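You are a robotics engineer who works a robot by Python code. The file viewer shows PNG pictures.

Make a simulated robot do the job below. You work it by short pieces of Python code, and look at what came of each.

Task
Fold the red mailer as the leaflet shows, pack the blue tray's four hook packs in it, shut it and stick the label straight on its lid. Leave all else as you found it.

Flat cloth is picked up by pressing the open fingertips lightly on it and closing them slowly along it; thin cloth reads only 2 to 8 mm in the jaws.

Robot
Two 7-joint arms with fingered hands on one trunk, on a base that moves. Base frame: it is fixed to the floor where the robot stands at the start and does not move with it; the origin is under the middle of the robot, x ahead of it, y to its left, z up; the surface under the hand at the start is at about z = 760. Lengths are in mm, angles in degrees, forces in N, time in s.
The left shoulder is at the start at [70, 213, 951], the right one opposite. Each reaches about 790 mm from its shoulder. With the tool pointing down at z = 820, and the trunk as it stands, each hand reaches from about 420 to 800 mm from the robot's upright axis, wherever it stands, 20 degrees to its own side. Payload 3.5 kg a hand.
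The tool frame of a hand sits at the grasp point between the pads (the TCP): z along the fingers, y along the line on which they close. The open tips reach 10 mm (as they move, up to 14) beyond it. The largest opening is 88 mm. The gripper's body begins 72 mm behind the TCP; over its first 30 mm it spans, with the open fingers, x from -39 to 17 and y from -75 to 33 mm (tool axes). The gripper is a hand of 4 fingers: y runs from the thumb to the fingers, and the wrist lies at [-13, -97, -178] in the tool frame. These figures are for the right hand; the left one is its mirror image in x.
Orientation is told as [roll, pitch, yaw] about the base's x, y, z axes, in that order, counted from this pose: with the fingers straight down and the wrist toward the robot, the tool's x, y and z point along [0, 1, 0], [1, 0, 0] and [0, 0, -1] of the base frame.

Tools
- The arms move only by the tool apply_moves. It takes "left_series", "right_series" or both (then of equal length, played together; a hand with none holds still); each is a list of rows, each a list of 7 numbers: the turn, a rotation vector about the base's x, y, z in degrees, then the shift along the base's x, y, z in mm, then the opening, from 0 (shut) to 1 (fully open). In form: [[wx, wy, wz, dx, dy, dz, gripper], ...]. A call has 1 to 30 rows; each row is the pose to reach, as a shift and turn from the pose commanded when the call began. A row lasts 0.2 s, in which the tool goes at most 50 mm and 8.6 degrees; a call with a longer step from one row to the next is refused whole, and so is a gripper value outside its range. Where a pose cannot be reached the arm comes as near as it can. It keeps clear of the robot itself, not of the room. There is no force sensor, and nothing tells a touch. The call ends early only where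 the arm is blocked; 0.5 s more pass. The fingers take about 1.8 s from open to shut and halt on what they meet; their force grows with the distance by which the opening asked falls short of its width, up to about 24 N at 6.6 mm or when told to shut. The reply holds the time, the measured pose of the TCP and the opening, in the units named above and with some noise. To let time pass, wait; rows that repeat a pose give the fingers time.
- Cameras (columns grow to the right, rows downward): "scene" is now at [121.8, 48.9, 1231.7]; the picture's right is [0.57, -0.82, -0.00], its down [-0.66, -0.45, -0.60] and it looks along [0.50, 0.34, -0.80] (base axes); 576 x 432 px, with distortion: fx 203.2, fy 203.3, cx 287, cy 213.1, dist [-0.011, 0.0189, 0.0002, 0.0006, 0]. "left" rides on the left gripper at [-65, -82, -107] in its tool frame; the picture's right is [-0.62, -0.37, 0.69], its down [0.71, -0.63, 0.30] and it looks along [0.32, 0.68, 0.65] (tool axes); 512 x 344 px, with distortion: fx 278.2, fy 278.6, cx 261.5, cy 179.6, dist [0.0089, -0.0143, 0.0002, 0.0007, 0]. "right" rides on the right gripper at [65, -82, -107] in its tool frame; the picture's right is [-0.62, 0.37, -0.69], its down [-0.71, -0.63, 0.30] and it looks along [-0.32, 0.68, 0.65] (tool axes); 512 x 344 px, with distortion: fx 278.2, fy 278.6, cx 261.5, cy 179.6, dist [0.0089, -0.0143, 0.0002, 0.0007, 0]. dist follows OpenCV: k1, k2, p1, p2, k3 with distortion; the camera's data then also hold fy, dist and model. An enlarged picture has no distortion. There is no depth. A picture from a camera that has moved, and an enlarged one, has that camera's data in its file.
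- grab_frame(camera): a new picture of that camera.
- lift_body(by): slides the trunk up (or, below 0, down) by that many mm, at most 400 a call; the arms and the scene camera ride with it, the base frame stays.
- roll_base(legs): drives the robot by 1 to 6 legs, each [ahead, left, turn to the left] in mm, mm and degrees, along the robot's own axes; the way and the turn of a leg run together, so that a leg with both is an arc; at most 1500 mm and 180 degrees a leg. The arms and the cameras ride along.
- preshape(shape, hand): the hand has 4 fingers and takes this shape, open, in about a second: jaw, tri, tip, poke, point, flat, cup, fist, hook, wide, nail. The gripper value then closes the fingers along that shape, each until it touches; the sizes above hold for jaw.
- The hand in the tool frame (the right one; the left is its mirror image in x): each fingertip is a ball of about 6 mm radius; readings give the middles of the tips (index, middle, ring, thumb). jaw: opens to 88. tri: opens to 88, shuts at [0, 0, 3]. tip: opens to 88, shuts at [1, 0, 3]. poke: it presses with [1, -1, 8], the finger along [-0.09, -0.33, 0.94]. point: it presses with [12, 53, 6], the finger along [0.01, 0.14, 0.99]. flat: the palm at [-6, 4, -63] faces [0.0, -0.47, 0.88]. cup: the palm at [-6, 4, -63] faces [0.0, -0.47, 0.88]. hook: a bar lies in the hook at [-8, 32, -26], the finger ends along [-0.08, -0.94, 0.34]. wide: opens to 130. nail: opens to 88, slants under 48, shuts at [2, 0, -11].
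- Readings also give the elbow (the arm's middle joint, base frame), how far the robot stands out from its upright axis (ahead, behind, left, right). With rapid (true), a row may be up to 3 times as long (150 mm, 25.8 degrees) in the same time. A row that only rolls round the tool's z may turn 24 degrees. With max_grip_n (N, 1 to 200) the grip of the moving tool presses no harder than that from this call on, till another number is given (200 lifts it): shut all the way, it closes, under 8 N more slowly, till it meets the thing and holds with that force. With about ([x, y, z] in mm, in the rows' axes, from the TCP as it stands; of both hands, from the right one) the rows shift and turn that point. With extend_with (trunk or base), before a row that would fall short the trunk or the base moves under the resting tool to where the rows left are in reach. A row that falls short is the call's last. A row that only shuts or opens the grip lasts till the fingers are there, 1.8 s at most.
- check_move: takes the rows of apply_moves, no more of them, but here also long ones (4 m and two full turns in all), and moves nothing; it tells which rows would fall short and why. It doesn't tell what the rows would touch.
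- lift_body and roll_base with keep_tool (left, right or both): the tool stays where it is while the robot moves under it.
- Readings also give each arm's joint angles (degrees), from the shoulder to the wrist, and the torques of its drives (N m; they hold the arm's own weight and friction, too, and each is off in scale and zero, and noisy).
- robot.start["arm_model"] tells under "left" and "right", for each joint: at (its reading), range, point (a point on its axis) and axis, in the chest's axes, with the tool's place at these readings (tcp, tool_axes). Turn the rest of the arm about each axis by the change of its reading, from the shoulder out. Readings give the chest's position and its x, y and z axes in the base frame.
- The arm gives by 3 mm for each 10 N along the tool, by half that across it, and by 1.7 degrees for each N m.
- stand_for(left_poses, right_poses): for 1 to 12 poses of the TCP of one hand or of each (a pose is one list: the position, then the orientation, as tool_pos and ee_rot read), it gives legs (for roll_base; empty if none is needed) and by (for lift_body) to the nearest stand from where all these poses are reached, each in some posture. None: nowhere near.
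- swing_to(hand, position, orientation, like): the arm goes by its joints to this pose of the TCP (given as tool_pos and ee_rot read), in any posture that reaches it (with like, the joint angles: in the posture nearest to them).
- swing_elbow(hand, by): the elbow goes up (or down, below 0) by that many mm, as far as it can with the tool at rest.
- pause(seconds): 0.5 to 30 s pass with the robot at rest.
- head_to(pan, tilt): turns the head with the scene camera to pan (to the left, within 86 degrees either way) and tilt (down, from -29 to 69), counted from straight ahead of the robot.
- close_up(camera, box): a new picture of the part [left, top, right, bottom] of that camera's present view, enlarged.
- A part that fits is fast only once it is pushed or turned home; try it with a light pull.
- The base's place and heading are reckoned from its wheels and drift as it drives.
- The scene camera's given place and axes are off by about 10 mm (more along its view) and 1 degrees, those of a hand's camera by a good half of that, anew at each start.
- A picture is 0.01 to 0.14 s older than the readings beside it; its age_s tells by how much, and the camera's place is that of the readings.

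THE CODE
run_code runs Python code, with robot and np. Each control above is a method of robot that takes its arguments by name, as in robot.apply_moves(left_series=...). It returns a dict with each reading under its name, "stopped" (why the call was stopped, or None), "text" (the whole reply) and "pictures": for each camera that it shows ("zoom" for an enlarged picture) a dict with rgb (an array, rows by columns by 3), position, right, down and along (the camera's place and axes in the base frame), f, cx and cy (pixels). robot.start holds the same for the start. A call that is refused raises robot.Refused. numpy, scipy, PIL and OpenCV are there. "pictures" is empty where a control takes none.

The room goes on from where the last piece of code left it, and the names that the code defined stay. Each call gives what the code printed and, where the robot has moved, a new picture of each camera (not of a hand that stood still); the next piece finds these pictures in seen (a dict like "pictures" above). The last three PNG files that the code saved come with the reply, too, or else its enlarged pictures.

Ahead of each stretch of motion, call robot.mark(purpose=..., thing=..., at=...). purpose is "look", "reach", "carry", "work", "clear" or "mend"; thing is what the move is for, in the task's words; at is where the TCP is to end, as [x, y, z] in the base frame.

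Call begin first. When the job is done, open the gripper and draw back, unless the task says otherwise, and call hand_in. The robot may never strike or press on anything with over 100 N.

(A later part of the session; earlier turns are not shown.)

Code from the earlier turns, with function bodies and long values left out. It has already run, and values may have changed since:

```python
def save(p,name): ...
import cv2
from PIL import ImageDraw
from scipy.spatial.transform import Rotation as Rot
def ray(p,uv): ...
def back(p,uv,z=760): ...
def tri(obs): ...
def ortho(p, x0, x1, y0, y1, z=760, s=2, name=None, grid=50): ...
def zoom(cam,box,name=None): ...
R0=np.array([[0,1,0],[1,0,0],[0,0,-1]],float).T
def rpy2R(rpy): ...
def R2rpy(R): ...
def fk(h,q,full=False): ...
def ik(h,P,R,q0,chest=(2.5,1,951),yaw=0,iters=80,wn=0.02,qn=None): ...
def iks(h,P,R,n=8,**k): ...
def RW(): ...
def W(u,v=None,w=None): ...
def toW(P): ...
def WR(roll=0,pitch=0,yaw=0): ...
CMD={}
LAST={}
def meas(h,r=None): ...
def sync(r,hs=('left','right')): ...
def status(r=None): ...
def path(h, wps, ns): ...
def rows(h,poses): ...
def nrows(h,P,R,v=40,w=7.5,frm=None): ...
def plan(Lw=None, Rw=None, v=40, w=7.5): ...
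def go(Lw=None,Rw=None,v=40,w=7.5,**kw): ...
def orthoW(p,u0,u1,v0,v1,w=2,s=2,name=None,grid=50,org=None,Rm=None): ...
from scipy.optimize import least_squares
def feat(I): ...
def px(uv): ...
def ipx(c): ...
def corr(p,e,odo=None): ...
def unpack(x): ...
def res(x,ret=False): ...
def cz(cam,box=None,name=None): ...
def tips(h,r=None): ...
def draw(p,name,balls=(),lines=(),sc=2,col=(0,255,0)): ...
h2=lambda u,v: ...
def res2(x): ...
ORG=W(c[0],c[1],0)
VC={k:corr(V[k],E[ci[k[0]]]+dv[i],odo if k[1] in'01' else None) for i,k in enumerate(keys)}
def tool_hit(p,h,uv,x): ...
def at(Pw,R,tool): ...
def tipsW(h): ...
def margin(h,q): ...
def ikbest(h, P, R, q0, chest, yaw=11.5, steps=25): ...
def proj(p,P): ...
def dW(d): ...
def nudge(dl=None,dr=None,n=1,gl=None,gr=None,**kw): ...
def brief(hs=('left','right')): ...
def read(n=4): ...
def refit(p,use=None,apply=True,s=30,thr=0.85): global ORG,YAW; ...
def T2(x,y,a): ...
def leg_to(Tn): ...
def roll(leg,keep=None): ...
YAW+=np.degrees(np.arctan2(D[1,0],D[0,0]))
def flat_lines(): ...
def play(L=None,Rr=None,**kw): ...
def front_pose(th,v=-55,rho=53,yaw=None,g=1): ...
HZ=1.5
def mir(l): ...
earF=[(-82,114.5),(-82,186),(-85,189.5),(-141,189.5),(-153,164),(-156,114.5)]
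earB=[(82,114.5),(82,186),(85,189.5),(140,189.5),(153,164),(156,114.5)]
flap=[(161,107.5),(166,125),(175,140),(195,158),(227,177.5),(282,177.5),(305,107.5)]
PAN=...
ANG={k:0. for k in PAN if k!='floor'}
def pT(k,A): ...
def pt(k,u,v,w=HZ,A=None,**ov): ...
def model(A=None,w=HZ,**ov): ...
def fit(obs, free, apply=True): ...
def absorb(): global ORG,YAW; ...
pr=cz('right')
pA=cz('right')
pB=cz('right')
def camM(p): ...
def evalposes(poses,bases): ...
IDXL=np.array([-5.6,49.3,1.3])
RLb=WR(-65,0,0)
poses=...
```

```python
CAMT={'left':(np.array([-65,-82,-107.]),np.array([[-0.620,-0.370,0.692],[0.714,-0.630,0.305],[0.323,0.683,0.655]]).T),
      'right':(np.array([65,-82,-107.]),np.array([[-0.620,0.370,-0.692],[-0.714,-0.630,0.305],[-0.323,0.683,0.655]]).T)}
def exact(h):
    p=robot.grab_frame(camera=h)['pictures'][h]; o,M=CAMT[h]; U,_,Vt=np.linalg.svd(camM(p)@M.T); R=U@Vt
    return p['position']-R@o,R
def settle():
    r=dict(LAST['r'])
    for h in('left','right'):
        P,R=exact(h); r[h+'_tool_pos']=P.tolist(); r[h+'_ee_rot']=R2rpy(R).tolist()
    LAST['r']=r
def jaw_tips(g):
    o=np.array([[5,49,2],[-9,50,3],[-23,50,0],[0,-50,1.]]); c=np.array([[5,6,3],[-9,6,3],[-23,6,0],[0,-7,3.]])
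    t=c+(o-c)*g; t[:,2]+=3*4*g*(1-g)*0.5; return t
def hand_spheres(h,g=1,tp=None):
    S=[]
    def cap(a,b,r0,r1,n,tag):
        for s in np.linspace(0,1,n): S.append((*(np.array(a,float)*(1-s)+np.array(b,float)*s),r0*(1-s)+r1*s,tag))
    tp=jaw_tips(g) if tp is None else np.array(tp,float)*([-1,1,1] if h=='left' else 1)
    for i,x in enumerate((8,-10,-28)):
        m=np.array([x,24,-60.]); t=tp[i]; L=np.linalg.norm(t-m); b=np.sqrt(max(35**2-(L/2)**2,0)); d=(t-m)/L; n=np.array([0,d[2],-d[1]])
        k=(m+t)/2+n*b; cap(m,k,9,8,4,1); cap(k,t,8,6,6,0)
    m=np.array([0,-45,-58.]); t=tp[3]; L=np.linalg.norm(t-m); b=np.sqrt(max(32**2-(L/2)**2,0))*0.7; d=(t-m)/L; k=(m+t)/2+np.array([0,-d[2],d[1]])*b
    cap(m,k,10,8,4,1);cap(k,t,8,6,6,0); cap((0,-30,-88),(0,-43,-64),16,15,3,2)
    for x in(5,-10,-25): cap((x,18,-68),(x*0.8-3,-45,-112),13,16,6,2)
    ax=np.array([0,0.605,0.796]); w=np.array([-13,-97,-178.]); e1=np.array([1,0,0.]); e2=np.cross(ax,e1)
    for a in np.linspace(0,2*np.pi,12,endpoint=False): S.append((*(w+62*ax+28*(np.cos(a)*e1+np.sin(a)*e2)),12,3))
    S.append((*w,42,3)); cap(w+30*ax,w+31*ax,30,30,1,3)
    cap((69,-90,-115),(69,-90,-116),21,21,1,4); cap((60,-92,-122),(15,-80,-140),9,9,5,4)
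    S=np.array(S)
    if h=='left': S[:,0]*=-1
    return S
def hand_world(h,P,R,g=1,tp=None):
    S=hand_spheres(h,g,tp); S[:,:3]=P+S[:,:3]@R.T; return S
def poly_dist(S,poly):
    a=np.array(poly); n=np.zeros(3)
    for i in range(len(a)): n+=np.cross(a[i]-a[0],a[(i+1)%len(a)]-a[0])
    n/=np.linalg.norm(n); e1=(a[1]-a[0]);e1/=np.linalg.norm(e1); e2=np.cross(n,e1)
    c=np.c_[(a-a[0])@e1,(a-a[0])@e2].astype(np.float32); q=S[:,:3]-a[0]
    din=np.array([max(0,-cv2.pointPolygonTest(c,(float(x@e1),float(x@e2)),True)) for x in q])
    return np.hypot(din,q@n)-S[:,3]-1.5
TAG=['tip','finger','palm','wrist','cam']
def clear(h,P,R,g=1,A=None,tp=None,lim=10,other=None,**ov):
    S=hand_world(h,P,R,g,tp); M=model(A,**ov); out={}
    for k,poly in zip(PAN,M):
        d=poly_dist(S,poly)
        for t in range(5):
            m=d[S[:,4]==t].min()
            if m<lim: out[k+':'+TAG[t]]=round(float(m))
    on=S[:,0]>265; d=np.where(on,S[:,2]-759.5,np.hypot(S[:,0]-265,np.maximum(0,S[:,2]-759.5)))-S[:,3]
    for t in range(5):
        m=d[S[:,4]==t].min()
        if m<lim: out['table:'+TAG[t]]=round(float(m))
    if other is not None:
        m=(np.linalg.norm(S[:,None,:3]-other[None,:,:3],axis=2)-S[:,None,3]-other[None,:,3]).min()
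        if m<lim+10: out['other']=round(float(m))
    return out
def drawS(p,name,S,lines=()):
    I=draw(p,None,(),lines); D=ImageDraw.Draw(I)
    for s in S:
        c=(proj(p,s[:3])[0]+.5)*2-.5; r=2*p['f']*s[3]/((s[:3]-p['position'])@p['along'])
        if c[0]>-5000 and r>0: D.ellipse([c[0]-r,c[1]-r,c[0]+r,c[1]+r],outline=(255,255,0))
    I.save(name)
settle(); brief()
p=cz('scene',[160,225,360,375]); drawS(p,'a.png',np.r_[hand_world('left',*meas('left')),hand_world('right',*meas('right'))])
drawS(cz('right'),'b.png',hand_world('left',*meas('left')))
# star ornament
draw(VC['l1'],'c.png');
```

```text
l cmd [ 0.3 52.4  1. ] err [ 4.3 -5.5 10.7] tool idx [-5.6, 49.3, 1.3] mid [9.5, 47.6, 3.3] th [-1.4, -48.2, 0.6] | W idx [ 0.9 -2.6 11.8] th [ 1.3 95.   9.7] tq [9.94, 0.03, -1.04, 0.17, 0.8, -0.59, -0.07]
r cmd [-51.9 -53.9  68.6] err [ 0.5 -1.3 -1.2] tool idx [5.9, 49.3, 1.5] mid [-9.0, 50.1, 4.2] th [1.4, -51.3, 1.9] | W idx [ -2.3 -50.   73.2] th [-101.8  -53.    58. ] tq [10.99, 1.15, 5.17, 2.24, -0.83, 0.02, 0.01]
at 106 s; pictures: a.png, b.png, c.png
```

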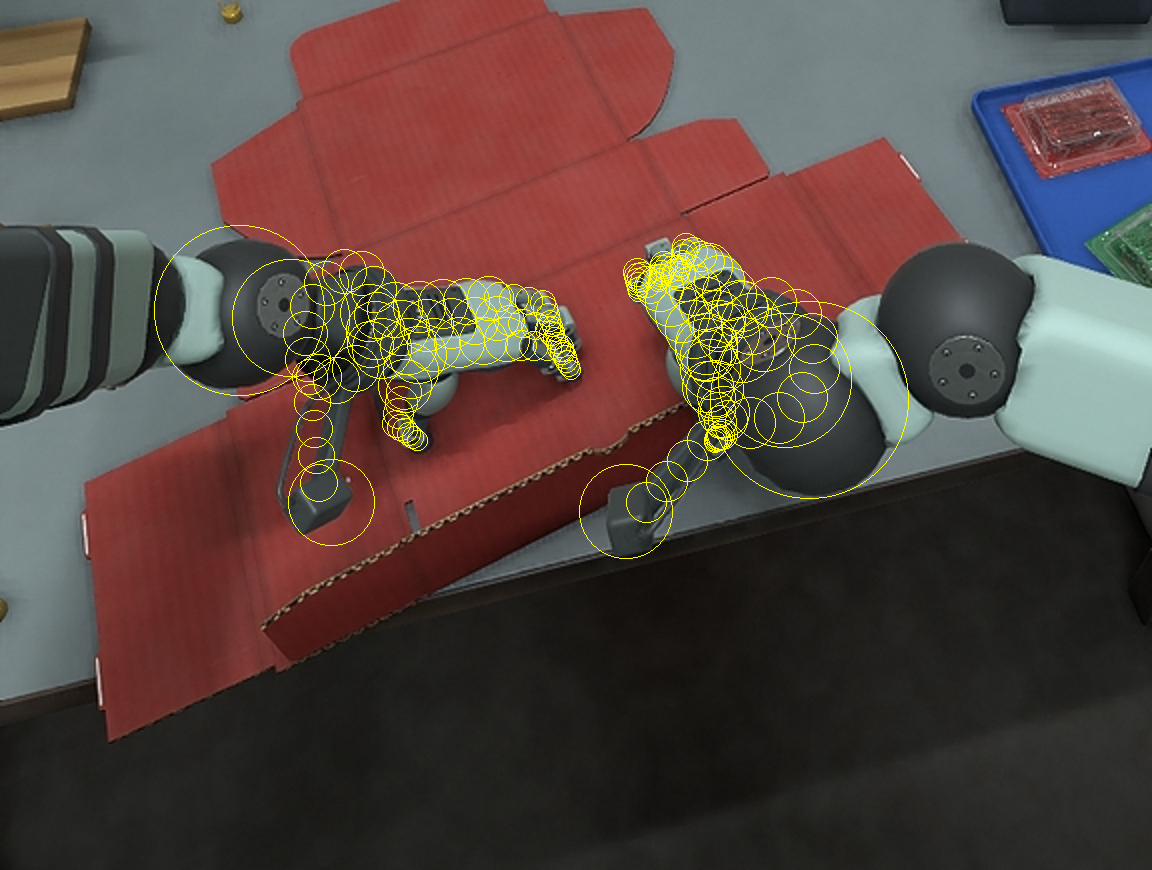

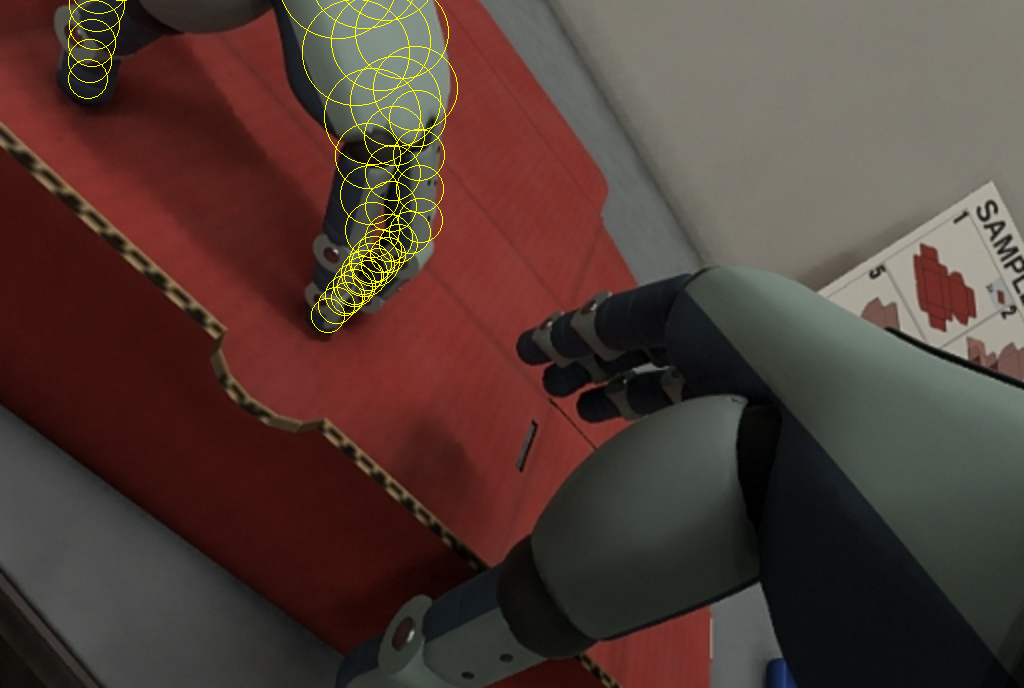

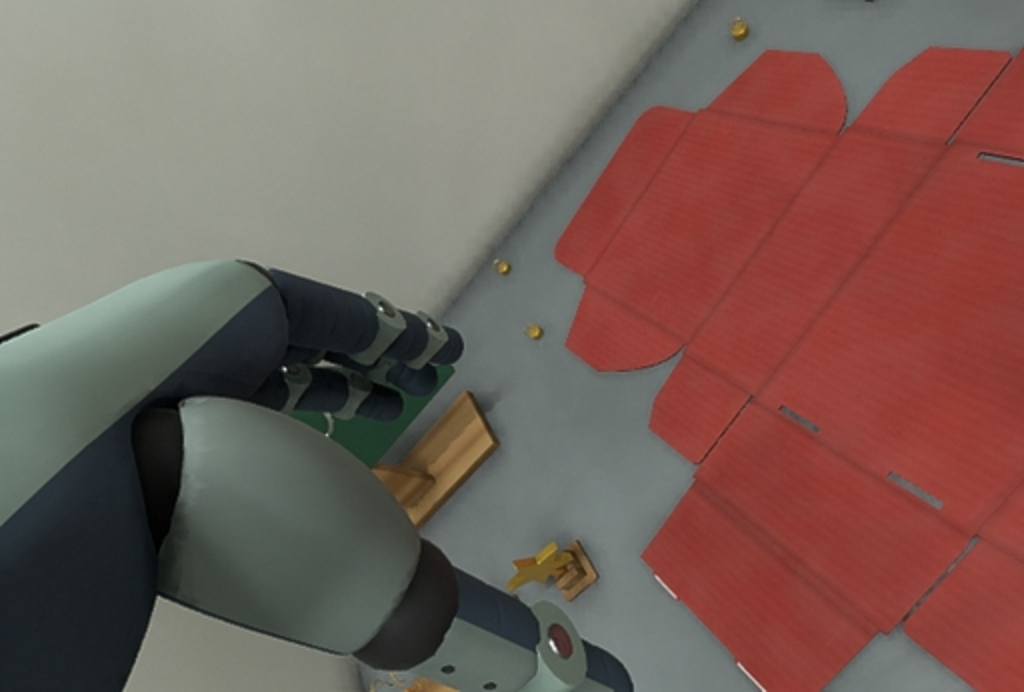

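```python
import inspect
def hand_spheres(h,g=1,tp=None):
    S=[]
    def cap(a,b,r0,r1,n,tag):
        for s in np.linspace(0,1,n): S.append((*(np.array(a,float)*(1-s)+np.array(b,float)*s),r0*(1-s)+r1*s,tag))
    tp=jaw_tips(g) if tp is None else np.array(tp,float)*([-1,1,1] if h=='left' else 1)
    for i,x in enumerate((8,-10,-28)):
        m=np.array([x,24,-60.]); t=tp[i]; L=np.linalg.norm(t-m); b=np.sqrt(max(34**2-(L/2)**2,0)); d=(t-m)/L; n=np.array([0,d[2],-d[1]])
        k=(m+t)/2+n*b*0.85; cap(m,k,9,8,4,1); cap(k,t,8,6,6,0)
    m=np.array([0,-37,-50.]); t=tp[3]; L=np.linalg.norm(t-m); b=np.sqrt(max(29**2-(L/2)**2,0))*0.6; d=(t-m)/L; k=(m+t)/2+np.array([0,-d[2],d[1]])*b
    cap(m,k,10,8,4,1);cap(k,t,8,6,6,0); cap((0,-27,-88),(0,-34,-60),16,15,3,2)
    for x in(5,-10,-25): cap((x,18,-68),(x*0.8-3,-45,-112),13,16,6,2)
    ax=np.array([0,0.605,0.796]); w=np.array([-13,-97,-178.]); e1=np.array([1,0,0.]); e2=np.cross(ax,e1)
    for a in np.linspace(0,2*np.pi,12,endpoint=False): S.append((*(w+62*ax+28*(np.cos(a)*e1+np.sin(a)*e2)),12,3))
    S.append((*w,40,3)); cap(w+30*ax,w+31*ax,30,30,1,3)
    cap((69,-90,-115),(69,-90,-116),21,21,1,4); cap((60,-92,-122),(15,-80,-140),9,9,5,4)
    S=np.array(S)
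    if h=='left': S[:,0]*=-1
    return S
b=back(VC['l1'],h2(577,570),762); o,d=ray(VC['l1'],h2(510,585)); t=((b-o)[:2]@d[:2])/(d[:2]@d[:2]); print('star',b,o+t*d)
STAR=np.array([[b[0],b[1],z,38,0] for z in(775,800,830)])
def Rzy(z,y):
    z=np.array(z,float);z/=np.linalg.norm(z); y=np.array(y,float); y-=z*(y@z); y/=np.linalg.norm(y); return RW()@np.stack([np.cross(y,z),y,z],1)
def Rax(ax,deg): ax=np.array(ax,float); return Rot.from_rotvec(ax/np.linalg.norm(ax)*np.radians(deg)).as_matrix()
def lifted(psi):
    Rm=Rax([0.97,0.24,0],psi); o=np.array([0,-270,0.]); t=o-Rm@o; e=Rot.from_matrix(Rm).as_euler('xyz',degrees=True)
    return Rm,t,dict(du=t[0],dv=t[1],dz=t[2],rx=e[0],ry=e[1],rz=e[2])
Rm,t,ov=lifted(12); ov.update(B=-2,lid=0)
print(pt('LL',227,177,0,**ov),pt('LR',227,-177,0,**ov),pt('BL',140,189,3,**ov),pt('IL',73,280,3,**ov),pt('T',385,-85,0,**ov))
RLa=Rzy((0.1,-0.92,-0.38),(0.68,0.3,-0.66))
for tp_ in([225,215,32],[225,185,32],[225,150,32]):
    print(tp_,clear('left',at(tp_,RLa,IDXL),RLa,lim=20,other=STAR,**ov))
evalposes([('left',at([225,215,32],RLa,IDXL),RLa),('left',at([225,150,32],RLa,IDXL),RLa),('right',W(Rm@[-82,60,62]+t),RW()@Rm@R0)],[(-174,256,-1,1172),(-130,256,-1,1172),(-110,256,-1,1172)])
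```

```text
star [515.98543716 586.35117928 762.        ] [502.55844827 595.73785906 857.00508951]
[228.59104934 169.99354374  73.83633867] [ 226.78746151 -176.71695545    2.39001743] [142.22069378 180.08608764  86.49739071] [ 75.85997029 268.4409534  110.29326637] [384.68553486 -84.6940096    7.67923955]
[225, 215, 32] {'BL:tip': 6, 'table:tip': 7, 'table:finger': 20, 'other': -9}
[225, 185, 32] {'BL:tip': 7, 'BL:finger': 11, 'IL:wrist': 18, 'table:tip': 7, 'table:finger': 20, 'other': 15}
[225, 150, 32] {'B:tip': 18, 'BL:tip': 14, 'BL:finger': 12, 'BL:palm': 9, 'LL:tip': 18, 'LL:finger': 17, 'IL:wrist': 19, 'table:tip': 7, 'table:finger': 20}
(-174, 256, -1, 1172) l  52(j4) l  49(j2) r  31(j4)
(-130, 256, -1, 1172) l  61(j2) l  55(j2) r  23(j4)
(-110, 256, -1, 1172) l  63(j2) l  57(j2) r  19(j4)
at 106 s; pictures: none, as the robot has not moved
```

```python
def sweep(L=None,Rr=None,As=None,lim=8,step=1,skip=(),extra=None):
    n=len(L if L is not None else Rr); worst={}
    for i in range(0,n,step):
        ov=As[i] if isinstance(As,list) else (As or {})
        cur={'left':L[i] if L is not None else CMD['left'],'right':Rr[i] if Rr is not None else CMD['right']}
        for h,ser in(('left',L),('right',Rr)):
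            oh='right' if h=='left' else 'left'
            oth=hand_world(oh,*cur[oh]); 
            c=clear(h,*cur[h],lim=lim,other=oth,**ov)
            S=hand_world(h,*cur[h]); X=STAR if extra is None else np.r_[STAR,extra]
            m=(np.linalg.norm(S[:,None,:3]-X[None,:,:3],axis=2)-S[:,None,3]-X[None,:,3]).min()
            if m<lim: c['thing']=round(float(m))
            for k,v in c.items():
                k=h[0]+' '+k
                if any(s in k for s in skip): continue
                if k not in worst or v<worst[k][0]: worst[k]=(v,i)
    print(n,'rows; closest (mm,row):',worst)
RP=WR(0,0,0)
Lw=[(CMD['left'][0]+dW([0,0,45]),None,1),(at([120,130,130],WR(-20,10,-35),IDXL),WR(-20,10,-35),1),(at([225,190,75],RLa,IDXL),RLa,1),(at([225,192,34],RLa,IDXL),RLa,1)]
Rw=[(W(-62,-50,70),WR(0,-3,0),0.9),(W(-82,10,68),RP,0.6),(W(-82,60,62),RP,0.3),(W(-82,60,62),RP,0.2)]
L,Rr=plan(Lw,Rw,v=[25,40,40,20]); sweep(L,Rr); play(L,Rr,check=True);
```

```text
26 rows; closest (mm,row): {'r F:tip': (7, 25)}
every row is in reach
left fingertips at the last pose, as now bent (base frame): [[544.0, 481.0, 798.0], [535.0, 481.0, 788.0], [523.0, 484.0, 780.0], [484.0, 435.0, 857.0]]
right fingertips at the last pose, as now bent (base frame): [[319.0, 300.0, 820.0], [323.0, 286.0, 818.0], [327.0, 273.0, 822.0], [224.0, 272.0, 821.0]]
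at 109 s; pictures: scene
```

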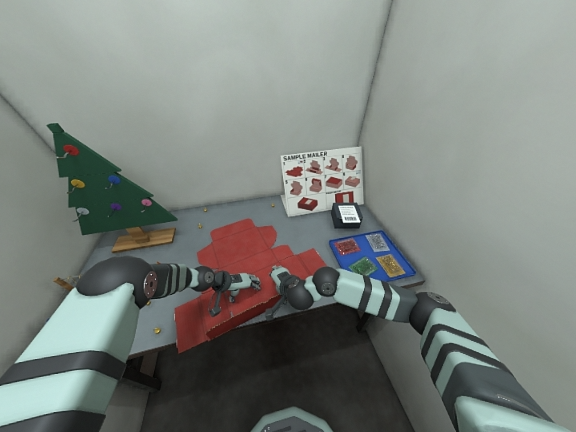

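```python
robot.mark(purpose='reach',thing='front wall and lid flap of the mailer',at=list(W(-82,60,62)))
play(L,Rr,quiet=True); settle(); status(); print(tipsW('left').round(1))
draw(cz('right'),'a.png',tips('right'),model()); draw(cz('scene',[130,205,350,375]),'b.png',tips('left'),model());
```

```text
t 115.8 stopped None chest [-170.5, 255.0, 1173.7]
left W [190.3 176.6  64.1] rpy [-59.7  39.7  26.7] err [ 3.1 -0.8  1.3] [ 0.6 -0.5 -0.3] w 82.4 jaw 
   q [89.5, 29.0, 27.8, 57.0, -14.2, -11.1, 51.4] tq [16.21, -0.43, 2.9, -3.27, -0.9, 0.31, -0.07] 
   tips [[-5.6, 49.3, 1.3], [9.1, 49.7, 3.6], [23.1, 50.5, 0.3], [-0.2, -49.6, 1.1]] elb [169.3, 589.1, 1144.3]
right W [-80.4  59.8  61.9] rpy [-0.4 -0.1  0. ] err [ 1.6 -0.2 -0.1] [-0.4 -0.1  0. ] w 18.2 jaw 
   q [73.6, 9.7, 86.5, 100.8, 73.6, 52.8, -21.8] tq [12.36, -0.53, 5.75, 1.14, -0.21, 0.43, 0.08] 
   tips [[4.5, 15.0, 3.0], [-8.8, 14.9, 3.1], [-22.7, 14.9, 0.3], [-0.3, -14.7, 2.4]] elb [175.4, 11.5, 1089.4]
[[228.4 191.3  35.8]
 [218.3 192.3  24.9]
 [208.5 198.5  16.4]
 [156.5 158.4  95.5]]
at 116 s; pictures: scene, right, left, a.png, b.png
```

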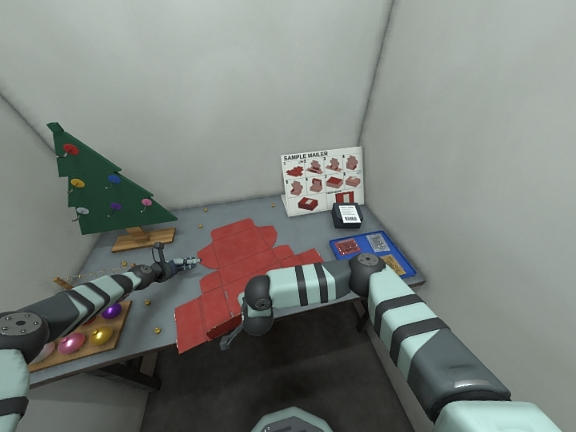

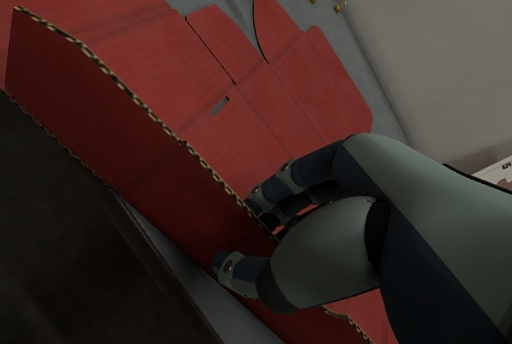

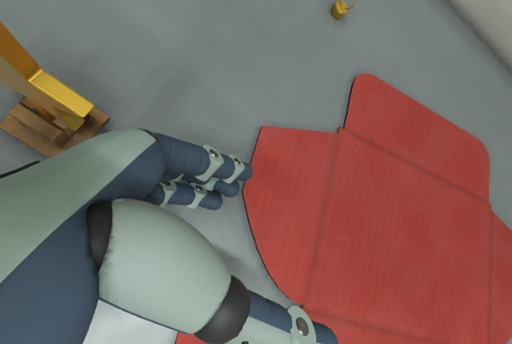

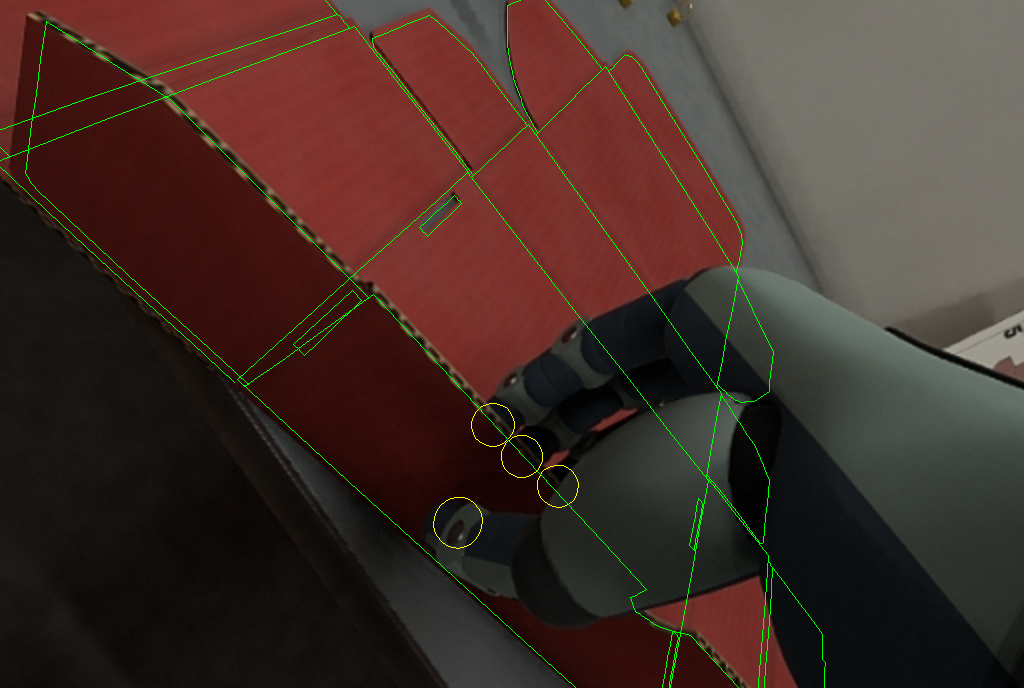

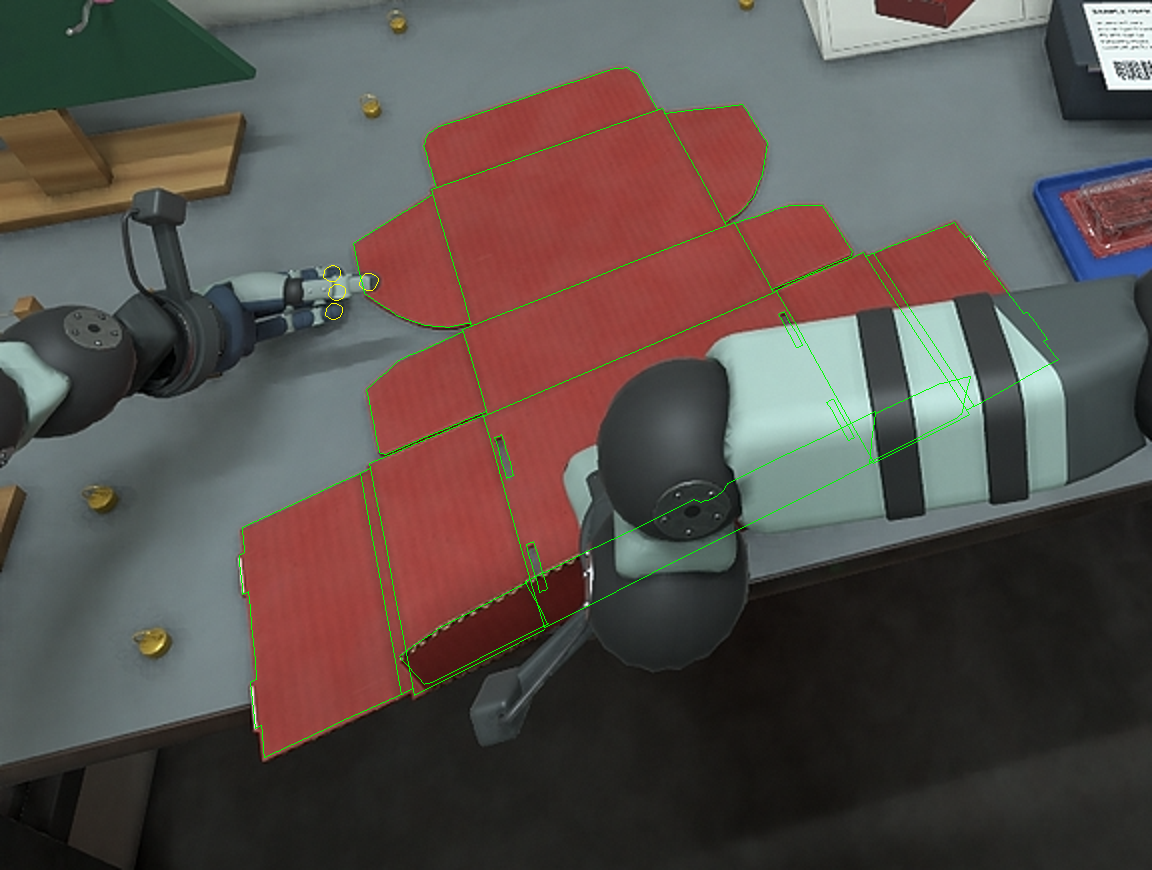

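```python
robot.mark(purpose='work',thing='red mailer',at=list(W(lifted(11)[0]@[-82,60,62]+lifted(11)[1])))
play(None,[(CMD['right'][0],CMD['right'][1],0.0)],quiet=True); print(LAST['r']['right_width'],LAST['r']['right_fingertips'])
def liftpose(psi):
    Rm,t,_=lifted(psi); return (W(Rm@[-82,60,62]+t),RW()@Rm@R0,0.0)
play(None,[liftpose(a) for a in(0.5,1.5,3,4.5,6,7.5,9,10.2,11)],quiet=True); settle(); brief()
ov=lifted(11)[2]
pl=cz('left'); ps=cz('scene',[130,205,350,375])
draw(pl,'a.png',tips('left'),model(**ov)); draw(ps,'b.png',tips('left'),model(**ov));
```

```text
0.1 [[5.0, 4.2, 2.9], [-6.9, 4.4, 3.2], [-22.6, 4.5, -0.1], [1.2, -6.1, 1.7]]
l cmd [187.3 177.4  62.8] err [ 2.9 -0.9  1.3] tool idx [-5.6, 49.3, 1.3] mid [9.1, 49.7, 3.6] th [-0.2, -49.6, 1.1] | W idx [228.2 191.3  35.8] th [156.4 158.4  95.5] tq [16.06, -0.15, 3.07, -3.49, -0.92, 0.27, -0.02]
r cmd [-77.7  42.5 125.7] err [ 0.8 -0.8 -0.3] tool idx [5.8, 3.7, 2.9] mid [-6.9, 3.6, 1.1] th [1.2, -6.1, 1.7] | W idx [-73.2  47.9 123.5] th [-83.   43.2 124.3] tq [12.72, -0.27, 6.4, 0.2, -0.43, 0.39, 0.13]
at 120 s; pictures: scene, right, a.png, b.png
```

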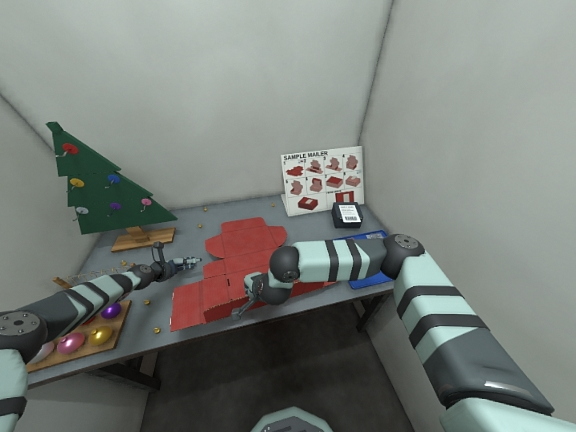

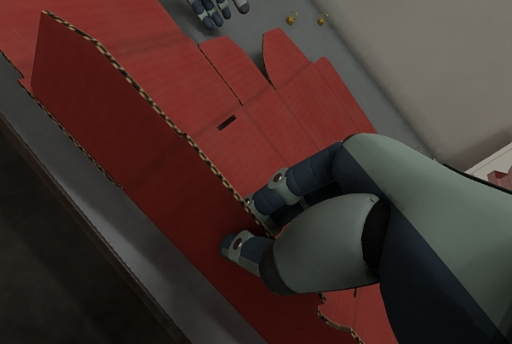

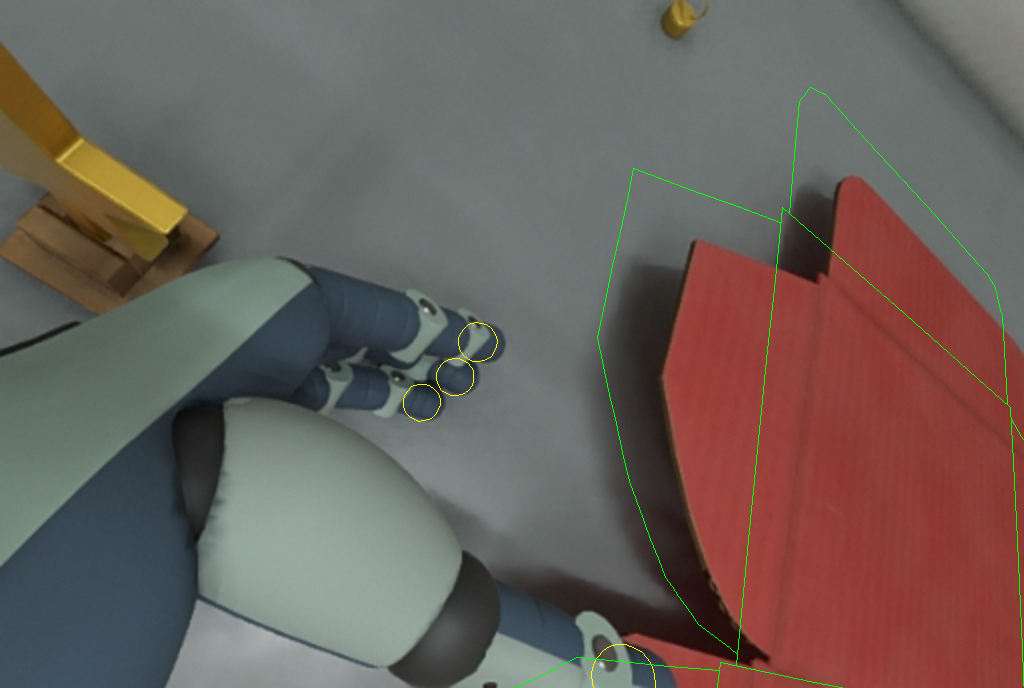

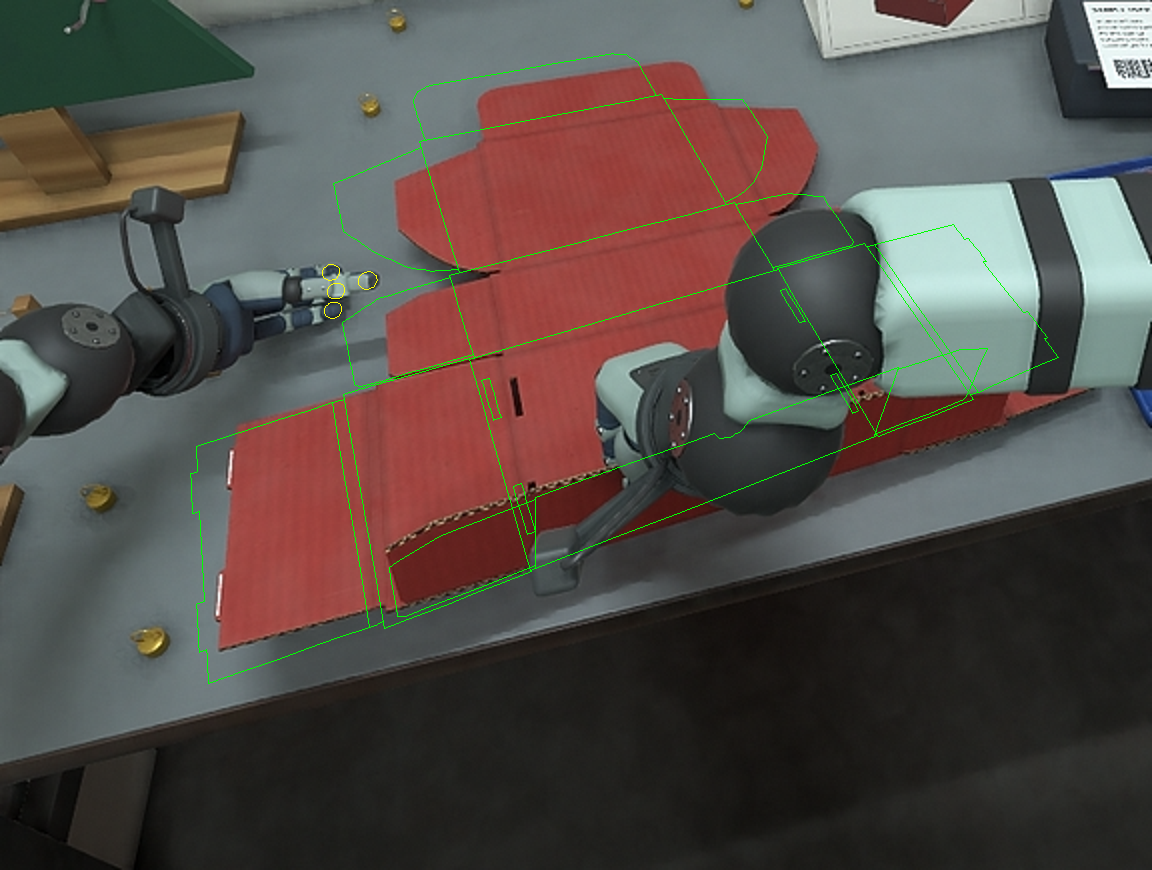

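```python
ANG.update({k:float(v) for k,v in ov.items()})
o=[(ps,(397,182),'LL',(282,177.5)),(ps,(399,231),'LL',(227,177.5)),(ps,(796,110),'LR',(282,-177.5)),(ps,(817,150),'LR',(227,-177.5)),(ps,(219,648),'IL',(-73,280.5)),(ps,(238,429),'IL',(73,280.5)),(ps,(387,319),'BL',(140,189.5)),(ps,(387,551),'FL',(-141,189.5)),(ps,(479,145),'lid',(312,107.5)),(ps,(514,378),'floor',(58,111.5,3)),(ps,(519,416),'floor',(25,111.5,3)),
(pl,(694,240),'LL',(282,177.5)),(pl,(663,376),'LL',(227,177.5)),(pl,(819,273),'lid',(312,107.5)),(pl,(632,633),'BL',(140,189.5))]
fit(o,['du','dv','dz','rx','ry','rz','B','lid','SL','F'])
for k,c in[('LL',(227,177.5)),('LL',(282,177.5)),('LL',(195,158)),('LR',(227,-177.5)),('BL',(140,189.5)),('IL',(73,280)),('IR',(73,-280)),('IR',(-73,-280)),('T',(385,-85))]: print(k,c,pt(k,*c,0).round(1),W(pt(k,*c,0)).round())
draw(ps,'b.png',tips('left'),model());
```

```text
{'du': -8.8, 'dv': -16.0, 'dz': 48.0, 'rx': 7.8, 'ry': 7.5, 'rz': -5.7, 'B': 8.0, 'lid': -8.6, 'SL': -1.3, 'F': 81.9} res mm [ -1.8  -1.8  -0.9  -6.5   2.1   2.6   2.   -2.3   2.   -0.3   2.4  -1.5
  -0.9  -8.6   0.   -0.    0.4  -0.6  -0.2  -1.5   1.   -1.   -0.1   0.1
   1.4  -1.5  -2.7   3.  -19.2   7.4]
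LL (227, 177.5) [236.2 134.8  52.6] [565. 431. 812.]
LL (282, 177.5) [290.4 129.4  44.9] [619. 438. 804.]
LL (195, 158) [202.4 118.7  54.5] [536. 407. 814.]
LR (227, -177.5) [ 194.9 -214.5    4.6] [606.  81. 764.]
BL (140, 189.5) [152.  155.4  63.8] [478. 431. 823.]
IL (73, 280) [ 95.3 252.8  72.7] [400. 513. 832.]
IR (73, -280) [  30.7 -298.7    0.6] [466. -39. 760.]
IR (-73, -280) [-113.3 -284.4   19.7] [323. -58. 779.]
T (385, -85) [ 361.4 -138.8   -5.1] [750. 194. 754.]
at 120 s; pictures: b.png
```

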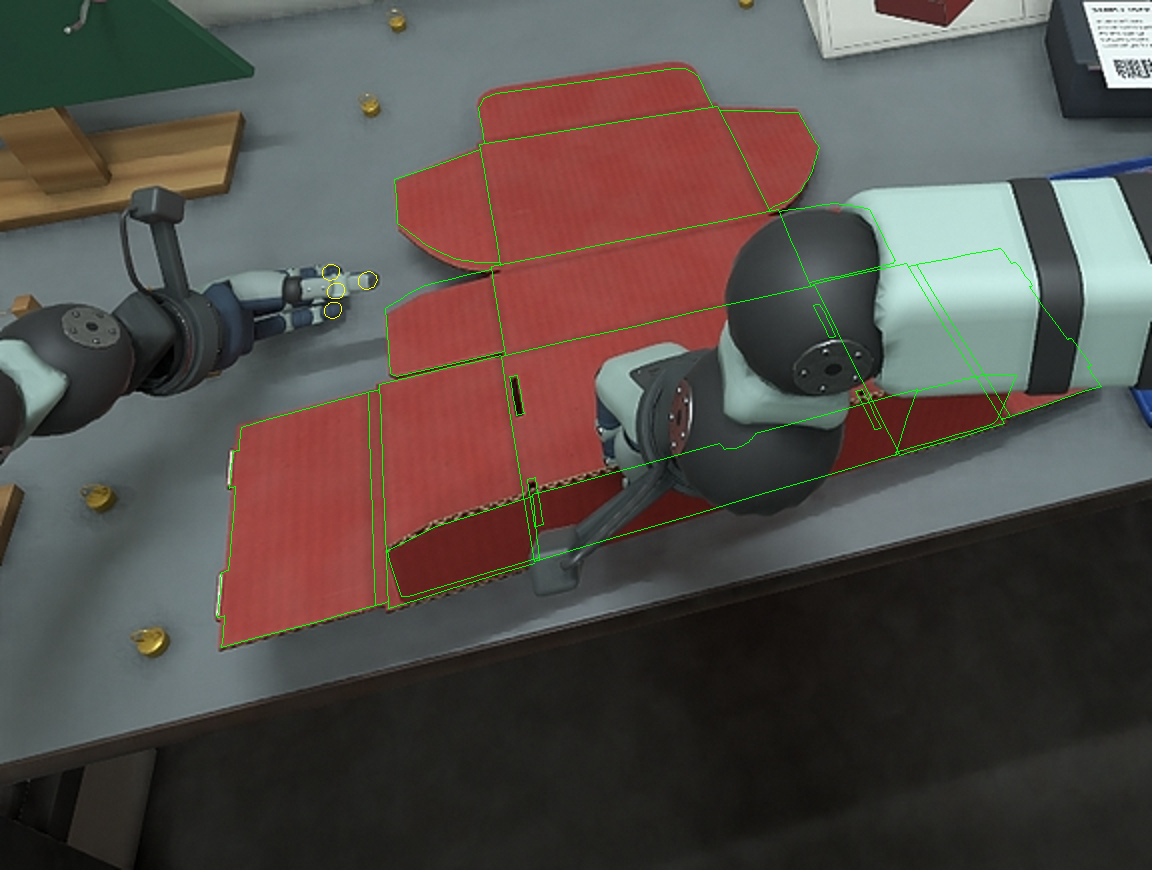

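```python
fit(o[:-1],['du','dv','dz','rx','ry','rz','B','lid','SL','F'])
for a,b in(((397,182),(694,240)),((399,231),(663,376))):
    X,e=tri([(ps,h2(*a)),(pl,h2(*b))]); print(toW(X).round(1),np.round(e,1))
for k,c in[('LL',(227,177.5)),('LL',(282,177.5)),('LL',(195,158)),('LR',(227,-177.5)),('BL',(140,189.5)),('IL',(73,280)),('IR',(73,-280)),('IR',(-73,-280)),('T',(385,-85))]: print(k,c,pt(k,*c,0).round(1),W(pt(k,*c,0)).round())
for z in(26,30):
  for v_ in(120,105,95): print(z,v_,clear('left',at([232,v_,z],RLa,IDXL),RLa,lim=15))
```

```text
{'du': -9.9, 'dv': -16.0, 'dz': 49.7, 'rx': 7.5, 'ry': 8.4, 'rz': -5.4, 'B': 1.9, 'lid': 3.3, 'SL': -0.2, 'F': 81.9} res mm [-2.8 -0.6 -1.  -1.6  1.5  0.9  1.2 -0.3  0.7 -0.3  1.4 -0.5 -0.  -0.9
 -0.7  0.  -0.9 -2.1 -0.3  0.1  0.9  0.2 -1.   0.7 -3.   0.2 -0.2  2.3]
[291.4 128.2  43.9] [1. 1.]
[234.2 134.8  50.3] [1.9 1.9]
LL (227, 177.5) [234.7 136.3  48.2] [563. 432. 808.]
LL (282, 177.5) [289.3 130.5  45.1] [617. 439. 805.]
LL (195, 158) [200.7 120.5  47.5] [534. 409. 807.]
LR (227, -177.5) [ 194.7 -213.4    2.6] [606.  82. 762.]
BL (140, 189.5) [149.7 157.3  55.6] [475. 432. 815.]
IL (73, 280) [ 93.5 253.1  74.4] [398. 513. 834.]
IR (73, -280) [  30.4 -298.7    3.2] [466. -39. 763.]
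IR (-73, -280) [-113.4 -285.    24.4] [323. -59. 784.]
T (385, -85) [ 361.9 -139.1    5.7] [751. 194. 765.]
26 120 {'LL:tip': 3, 'LL:finger': 6, 'table:tip': 1, 'table:finger': 14}
26 105 {'BL:palm': 11, 'LL:tip': -4, 'LL:finger': -4, 'table:tip': 1, 'table:finger': 14}
26 95 {'BL:palm': 8, 'LL:tip': -5, 'LL:finger': -7, 'table:tip': 1, 'table:finger': 14}
30 120 {'LL:tip': 1, 'LL:finger': 5, 'table:tip': 5}
30 105 {'BL:palm': 12, 'LL:tip': -8, 'LL:finger': -8, 'table:tip': 5}
30 95 {'BL:palm': 9, 'LL:tip': -9, 'LL:finger': -9, 'table:tip': 5}
at 120 s; pictures: none, as the robot has not moved
```

```python
Rr=[liftpose(a) for a in(12,13.2,14.4,15.5,15.5)]
L=path('left',[(at([229,157,31],RLa,IDXL),RLa,1)],[5])
play(L,Rr,quiet=True); settle(); brief()
pl=cz('left'); ps=cz('scene',[130,205,350,375])
draw(pl,'a.png',tips('left'),model()); draw(ps,'b.png',tips('left'),model());
```

```text
l cmd [191.3 142.4  59.8] err [ 3.5 -4.   3.6] tool idx [-5.6, 49.3, 1.3] mid [9.1, 49.7, 3.6] th [-0.2, -49.6, 1.1] | W idx [232.8 153.1  35. ] th [160.9 120.2  94.8] tq [16.79, 0.56, 2.71, -3.31, -0.79, 0.35, -0.06]
r cmd [-75.1  31.9 150.6] err [ 1.4 -3.5  0.7] tool idx [3.3, 4.6, 2.6] mid [-6.9, 3.6, 1.1] th [0.6, -5.2, 2.1] | W idx [-69.2  32.3 149.4] th [-79.   29.5 149.8] tq [12.12, 0.22, 6.34, 0.23, -0.66, 0.25, 0.08]
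at 122 s; pictures: scene, right, left, a.png, b.png
```

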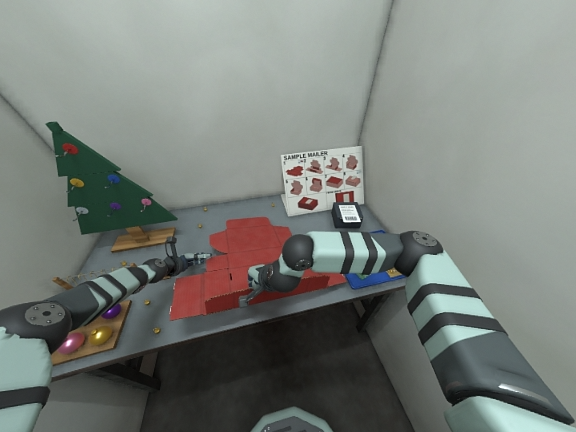

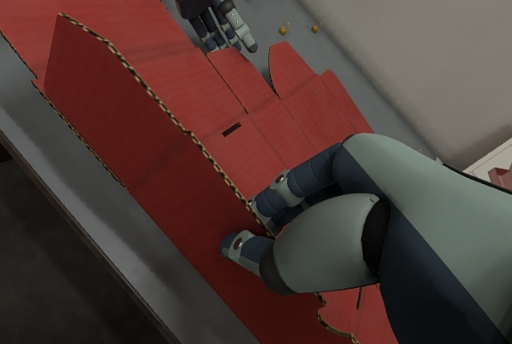

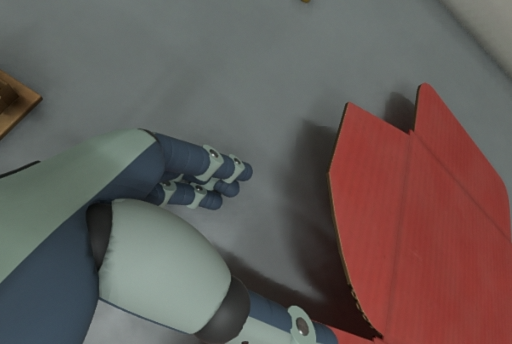

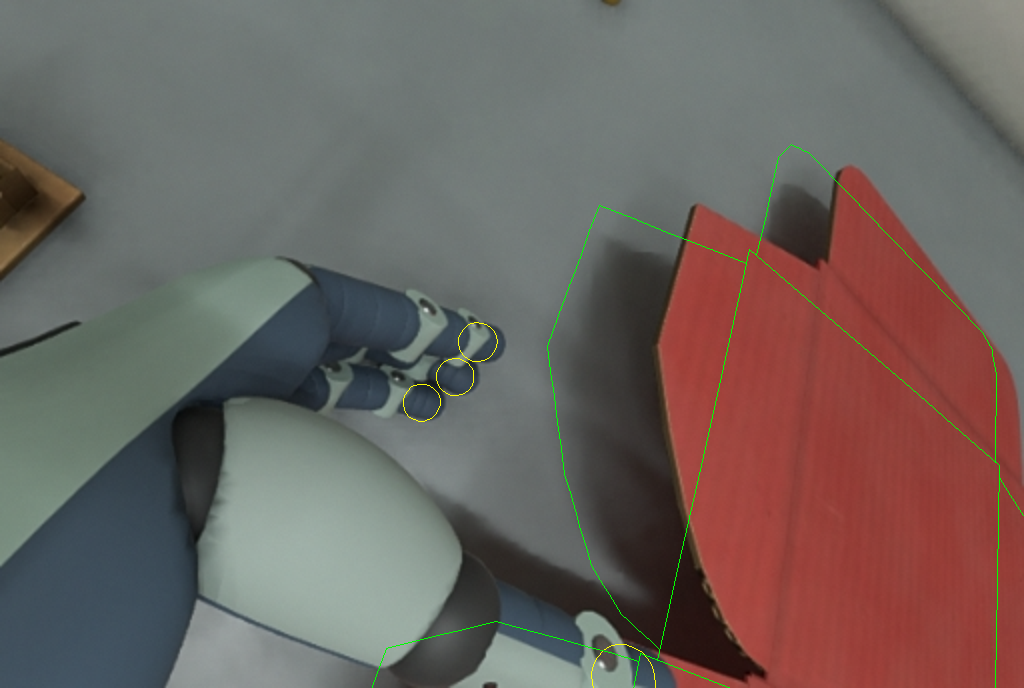

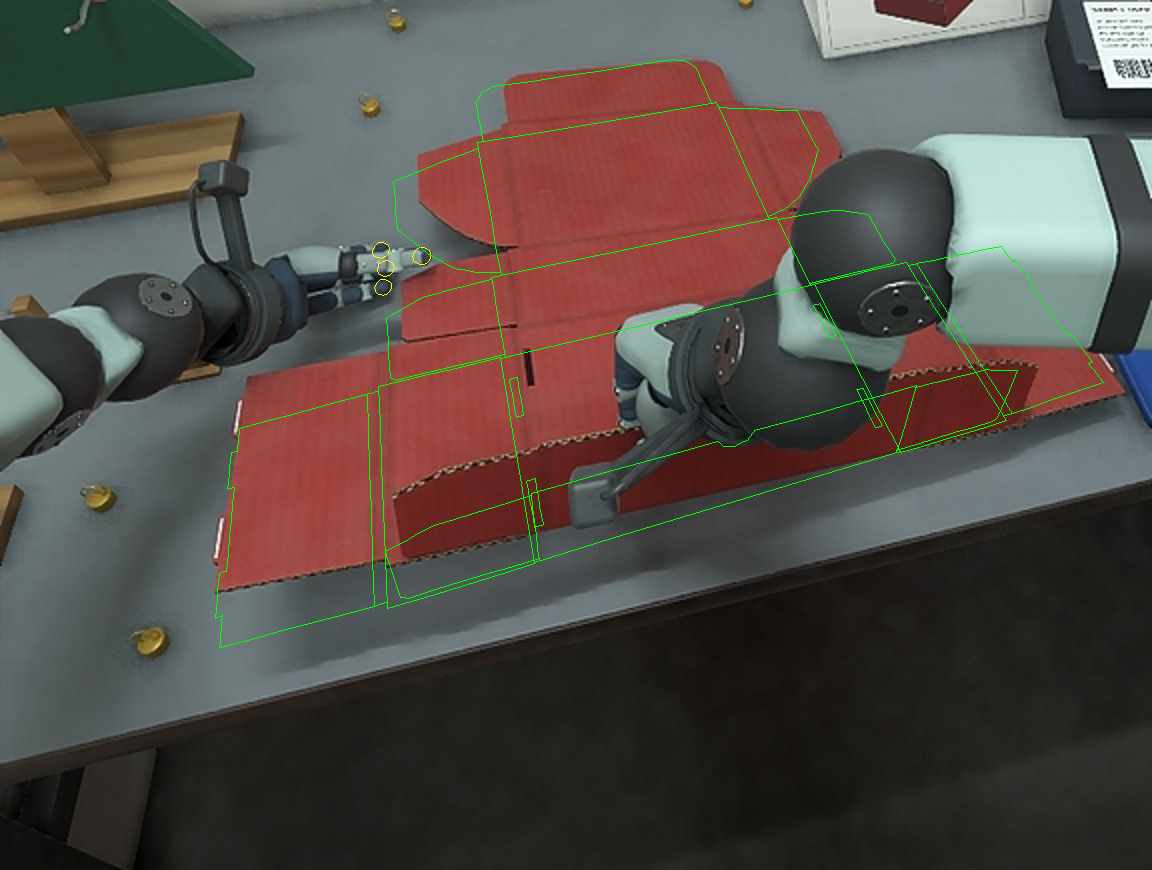

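```python
o=[(ps,(418,156),'LL',(282,177.5)),(ps,(419,199),'LL',(227,177.5)),(ps,(822,113),'LR',(282,-177.5)),(ps,(841,152),'LR',(227,-177.5)),(ps,(217,591),'IL',(-73,280.5)),(ps,(247,377),'IL',(73,280.5)),(ps,(1124,396),'IR',(-73,-280.5)),(ps,(401,284),'BL',(140,189.5)),(ps,(393,497),'FL',(-141,189.5)),(ps,(501,129),'lid',(312,107.5)),(ps,(527,349),'floor',(58,111.5,3)),(ps,(531,385),'floor',(25,111.5,3)),
(pl,(694,205),'LL',(282,177.5)),(pl,(658,346),'LL',(227,177.5)),(pl,(821,260),'lid',(312,107.5))]
fit(o,['du','dv','dz','rx','ry','rz','B','lid','SL','SR','F'])
for k,c in[('LL',(227,177.5)),('LL',(282,177.5)),('LL',(195,158)),('LR',(227,-177.5)),('BL',(140,189.5)),('IL',(73,280)),('IR',(73,-280)),('IR',(-73,-280)),('T',(385,-85))]: print(k,c,pt(k,*c,0).round(1),W(pt(k,*c,0)).round())
for z in(30,):
  for v_ in(100,85,75): print(z,v_,clear('left',at([236,v_,z+4],RLa,IDXL),RLa,lim=15))
```

```text
{'du': -13.4, 'dv': -26.6, 'dz': 70.0, 'rx': 10.4, 'ry': 9.5, 'rz': -7.6, 'B': 1.4, 'lid': 1.5, 'SL': 0.3, 'SR': -1.0, 'F': 84.4} res mm [-1.5 -0.8 -1.1  0.4 -0.1  1.1  0.5 -0.9 -0.8 -0.   0.7  0.1 -0.5 -0.2
  0.8 -1.5  0.3 -0.   0.9 -4.  -0.2 -0.4  0.6  0.7 -0.7  0.5 -2.   0.7
 -0.9  2.4]
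LL (227, 177.5) [237.7 114.9  69.3] [571. 412. 829.]
LL (282, 177.5) [291.8 107.1  62.9] [625. 417. 822.]
LL (195, 158) [203.1 100.4  69.5] [541. 390. 829.]
LR (227, -177.5) [ 180.7 -229.8    6.2] [596.  63. 766.]
BL (140, 189.5) [154.1 138.7  82. ] [484. 415. 841.]
IL (73, 280) [103.  235.5 108.5] [412. 498. 868.]
IR (73, -280) [  12.7 -307.5    5.5] [451. -51. 765.]
IR (-73, -280) [-130.  -288.3   29.6] [307. -66. 789.]
T (385, -85) [ 350.9 -162.3    4.2] [746. 169. 764.]
30 100 {'BL:palm': 12, 'LL:tip': 14, 'LL:finger': 14, 'IL:wrist': 14, 'table:tip': 9}
30 85 {'BL:palm': 3, 'LL:tip': 9, 'LL:finger': 5, 'table:tip': 9}
30 75 {'BL:palm': -2, 'LL:tip': 7, 'LL:finger': -1, 'LL:palm': 12, 'table:tip': 9}
at 122 s; pictures: none, as the robot has not moved
```

```python
def panelT(k,A,org=None,Rm=None):
    R,t=pT(k,A); org=ORG if org is None else org; Rm=RW() if Rm is None else Rm
    return Rm@R,org+Rm@t
Rw_,tw=panelT('F',ANG)
A2={**ANG,'du':0,'dv':0,'dz':0,'rx':0,'ry':0,'rz':0,'F':87,'B':0,'lid':0,'SL':0,'SR':0}
ORG2=np.array([311,242,759.5]); Rt,tt=panelT('F',A2,ORG2,np.eye(3))
Dm=Rt@Rw_.T; P,R=meas('right')
Pt=Dm@(P-tw)+tt; Rtool=Dm@R
print(Pt-ORG2,R2rpy(Rtool),'grip on wall',Rw_.T@(P-tw))
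Lin=(at([242,87,31],RLa,IDXL),RLa,1)
play(path('left',[Lin],[6]),None,check=True)
Lend=(Lin[0]+np.array([-36,8,0]),RLa,1)
go([Lin,Lend],[(None,None,None),(Pt,Rtool,0)],check=True)
print(Lend[0]+RLa@IDXL-ORG2)
```

```text
[-76.97972032  58.22196005  59.58854391] [ 3.49361053 -1.69146844  8.89814654] grip on wall [-136.90320231   58.22196005    6.55763045]
every row is in reach
left fingertips at the last pose, as now bent (base frame): [[585.0, 383.0, 795.0], [576.0, 383.0, 785.0], [564.0, 386.0, 777.0], [523.0, 334.0, 855.0]]
every row is in reach
left fingertips at the last pose, as now bent (base frame): [[549.0, 391.0, 795.0], [540.0, 391.0, 785.0], [528.0, 394.0, 777.0], [487.0, 342.0, 855.0]]
right fingertips at the last pose, as now bent (base frame): [[238.0, 305.0, 817.0], [239.0, 294.0, 817.0], [238.0, 277.0, 819.0], [229.0, 300.0, 817.0]]
[234.60228047 151.65325776  31.        ]
at 122 s; pictures: scene
```

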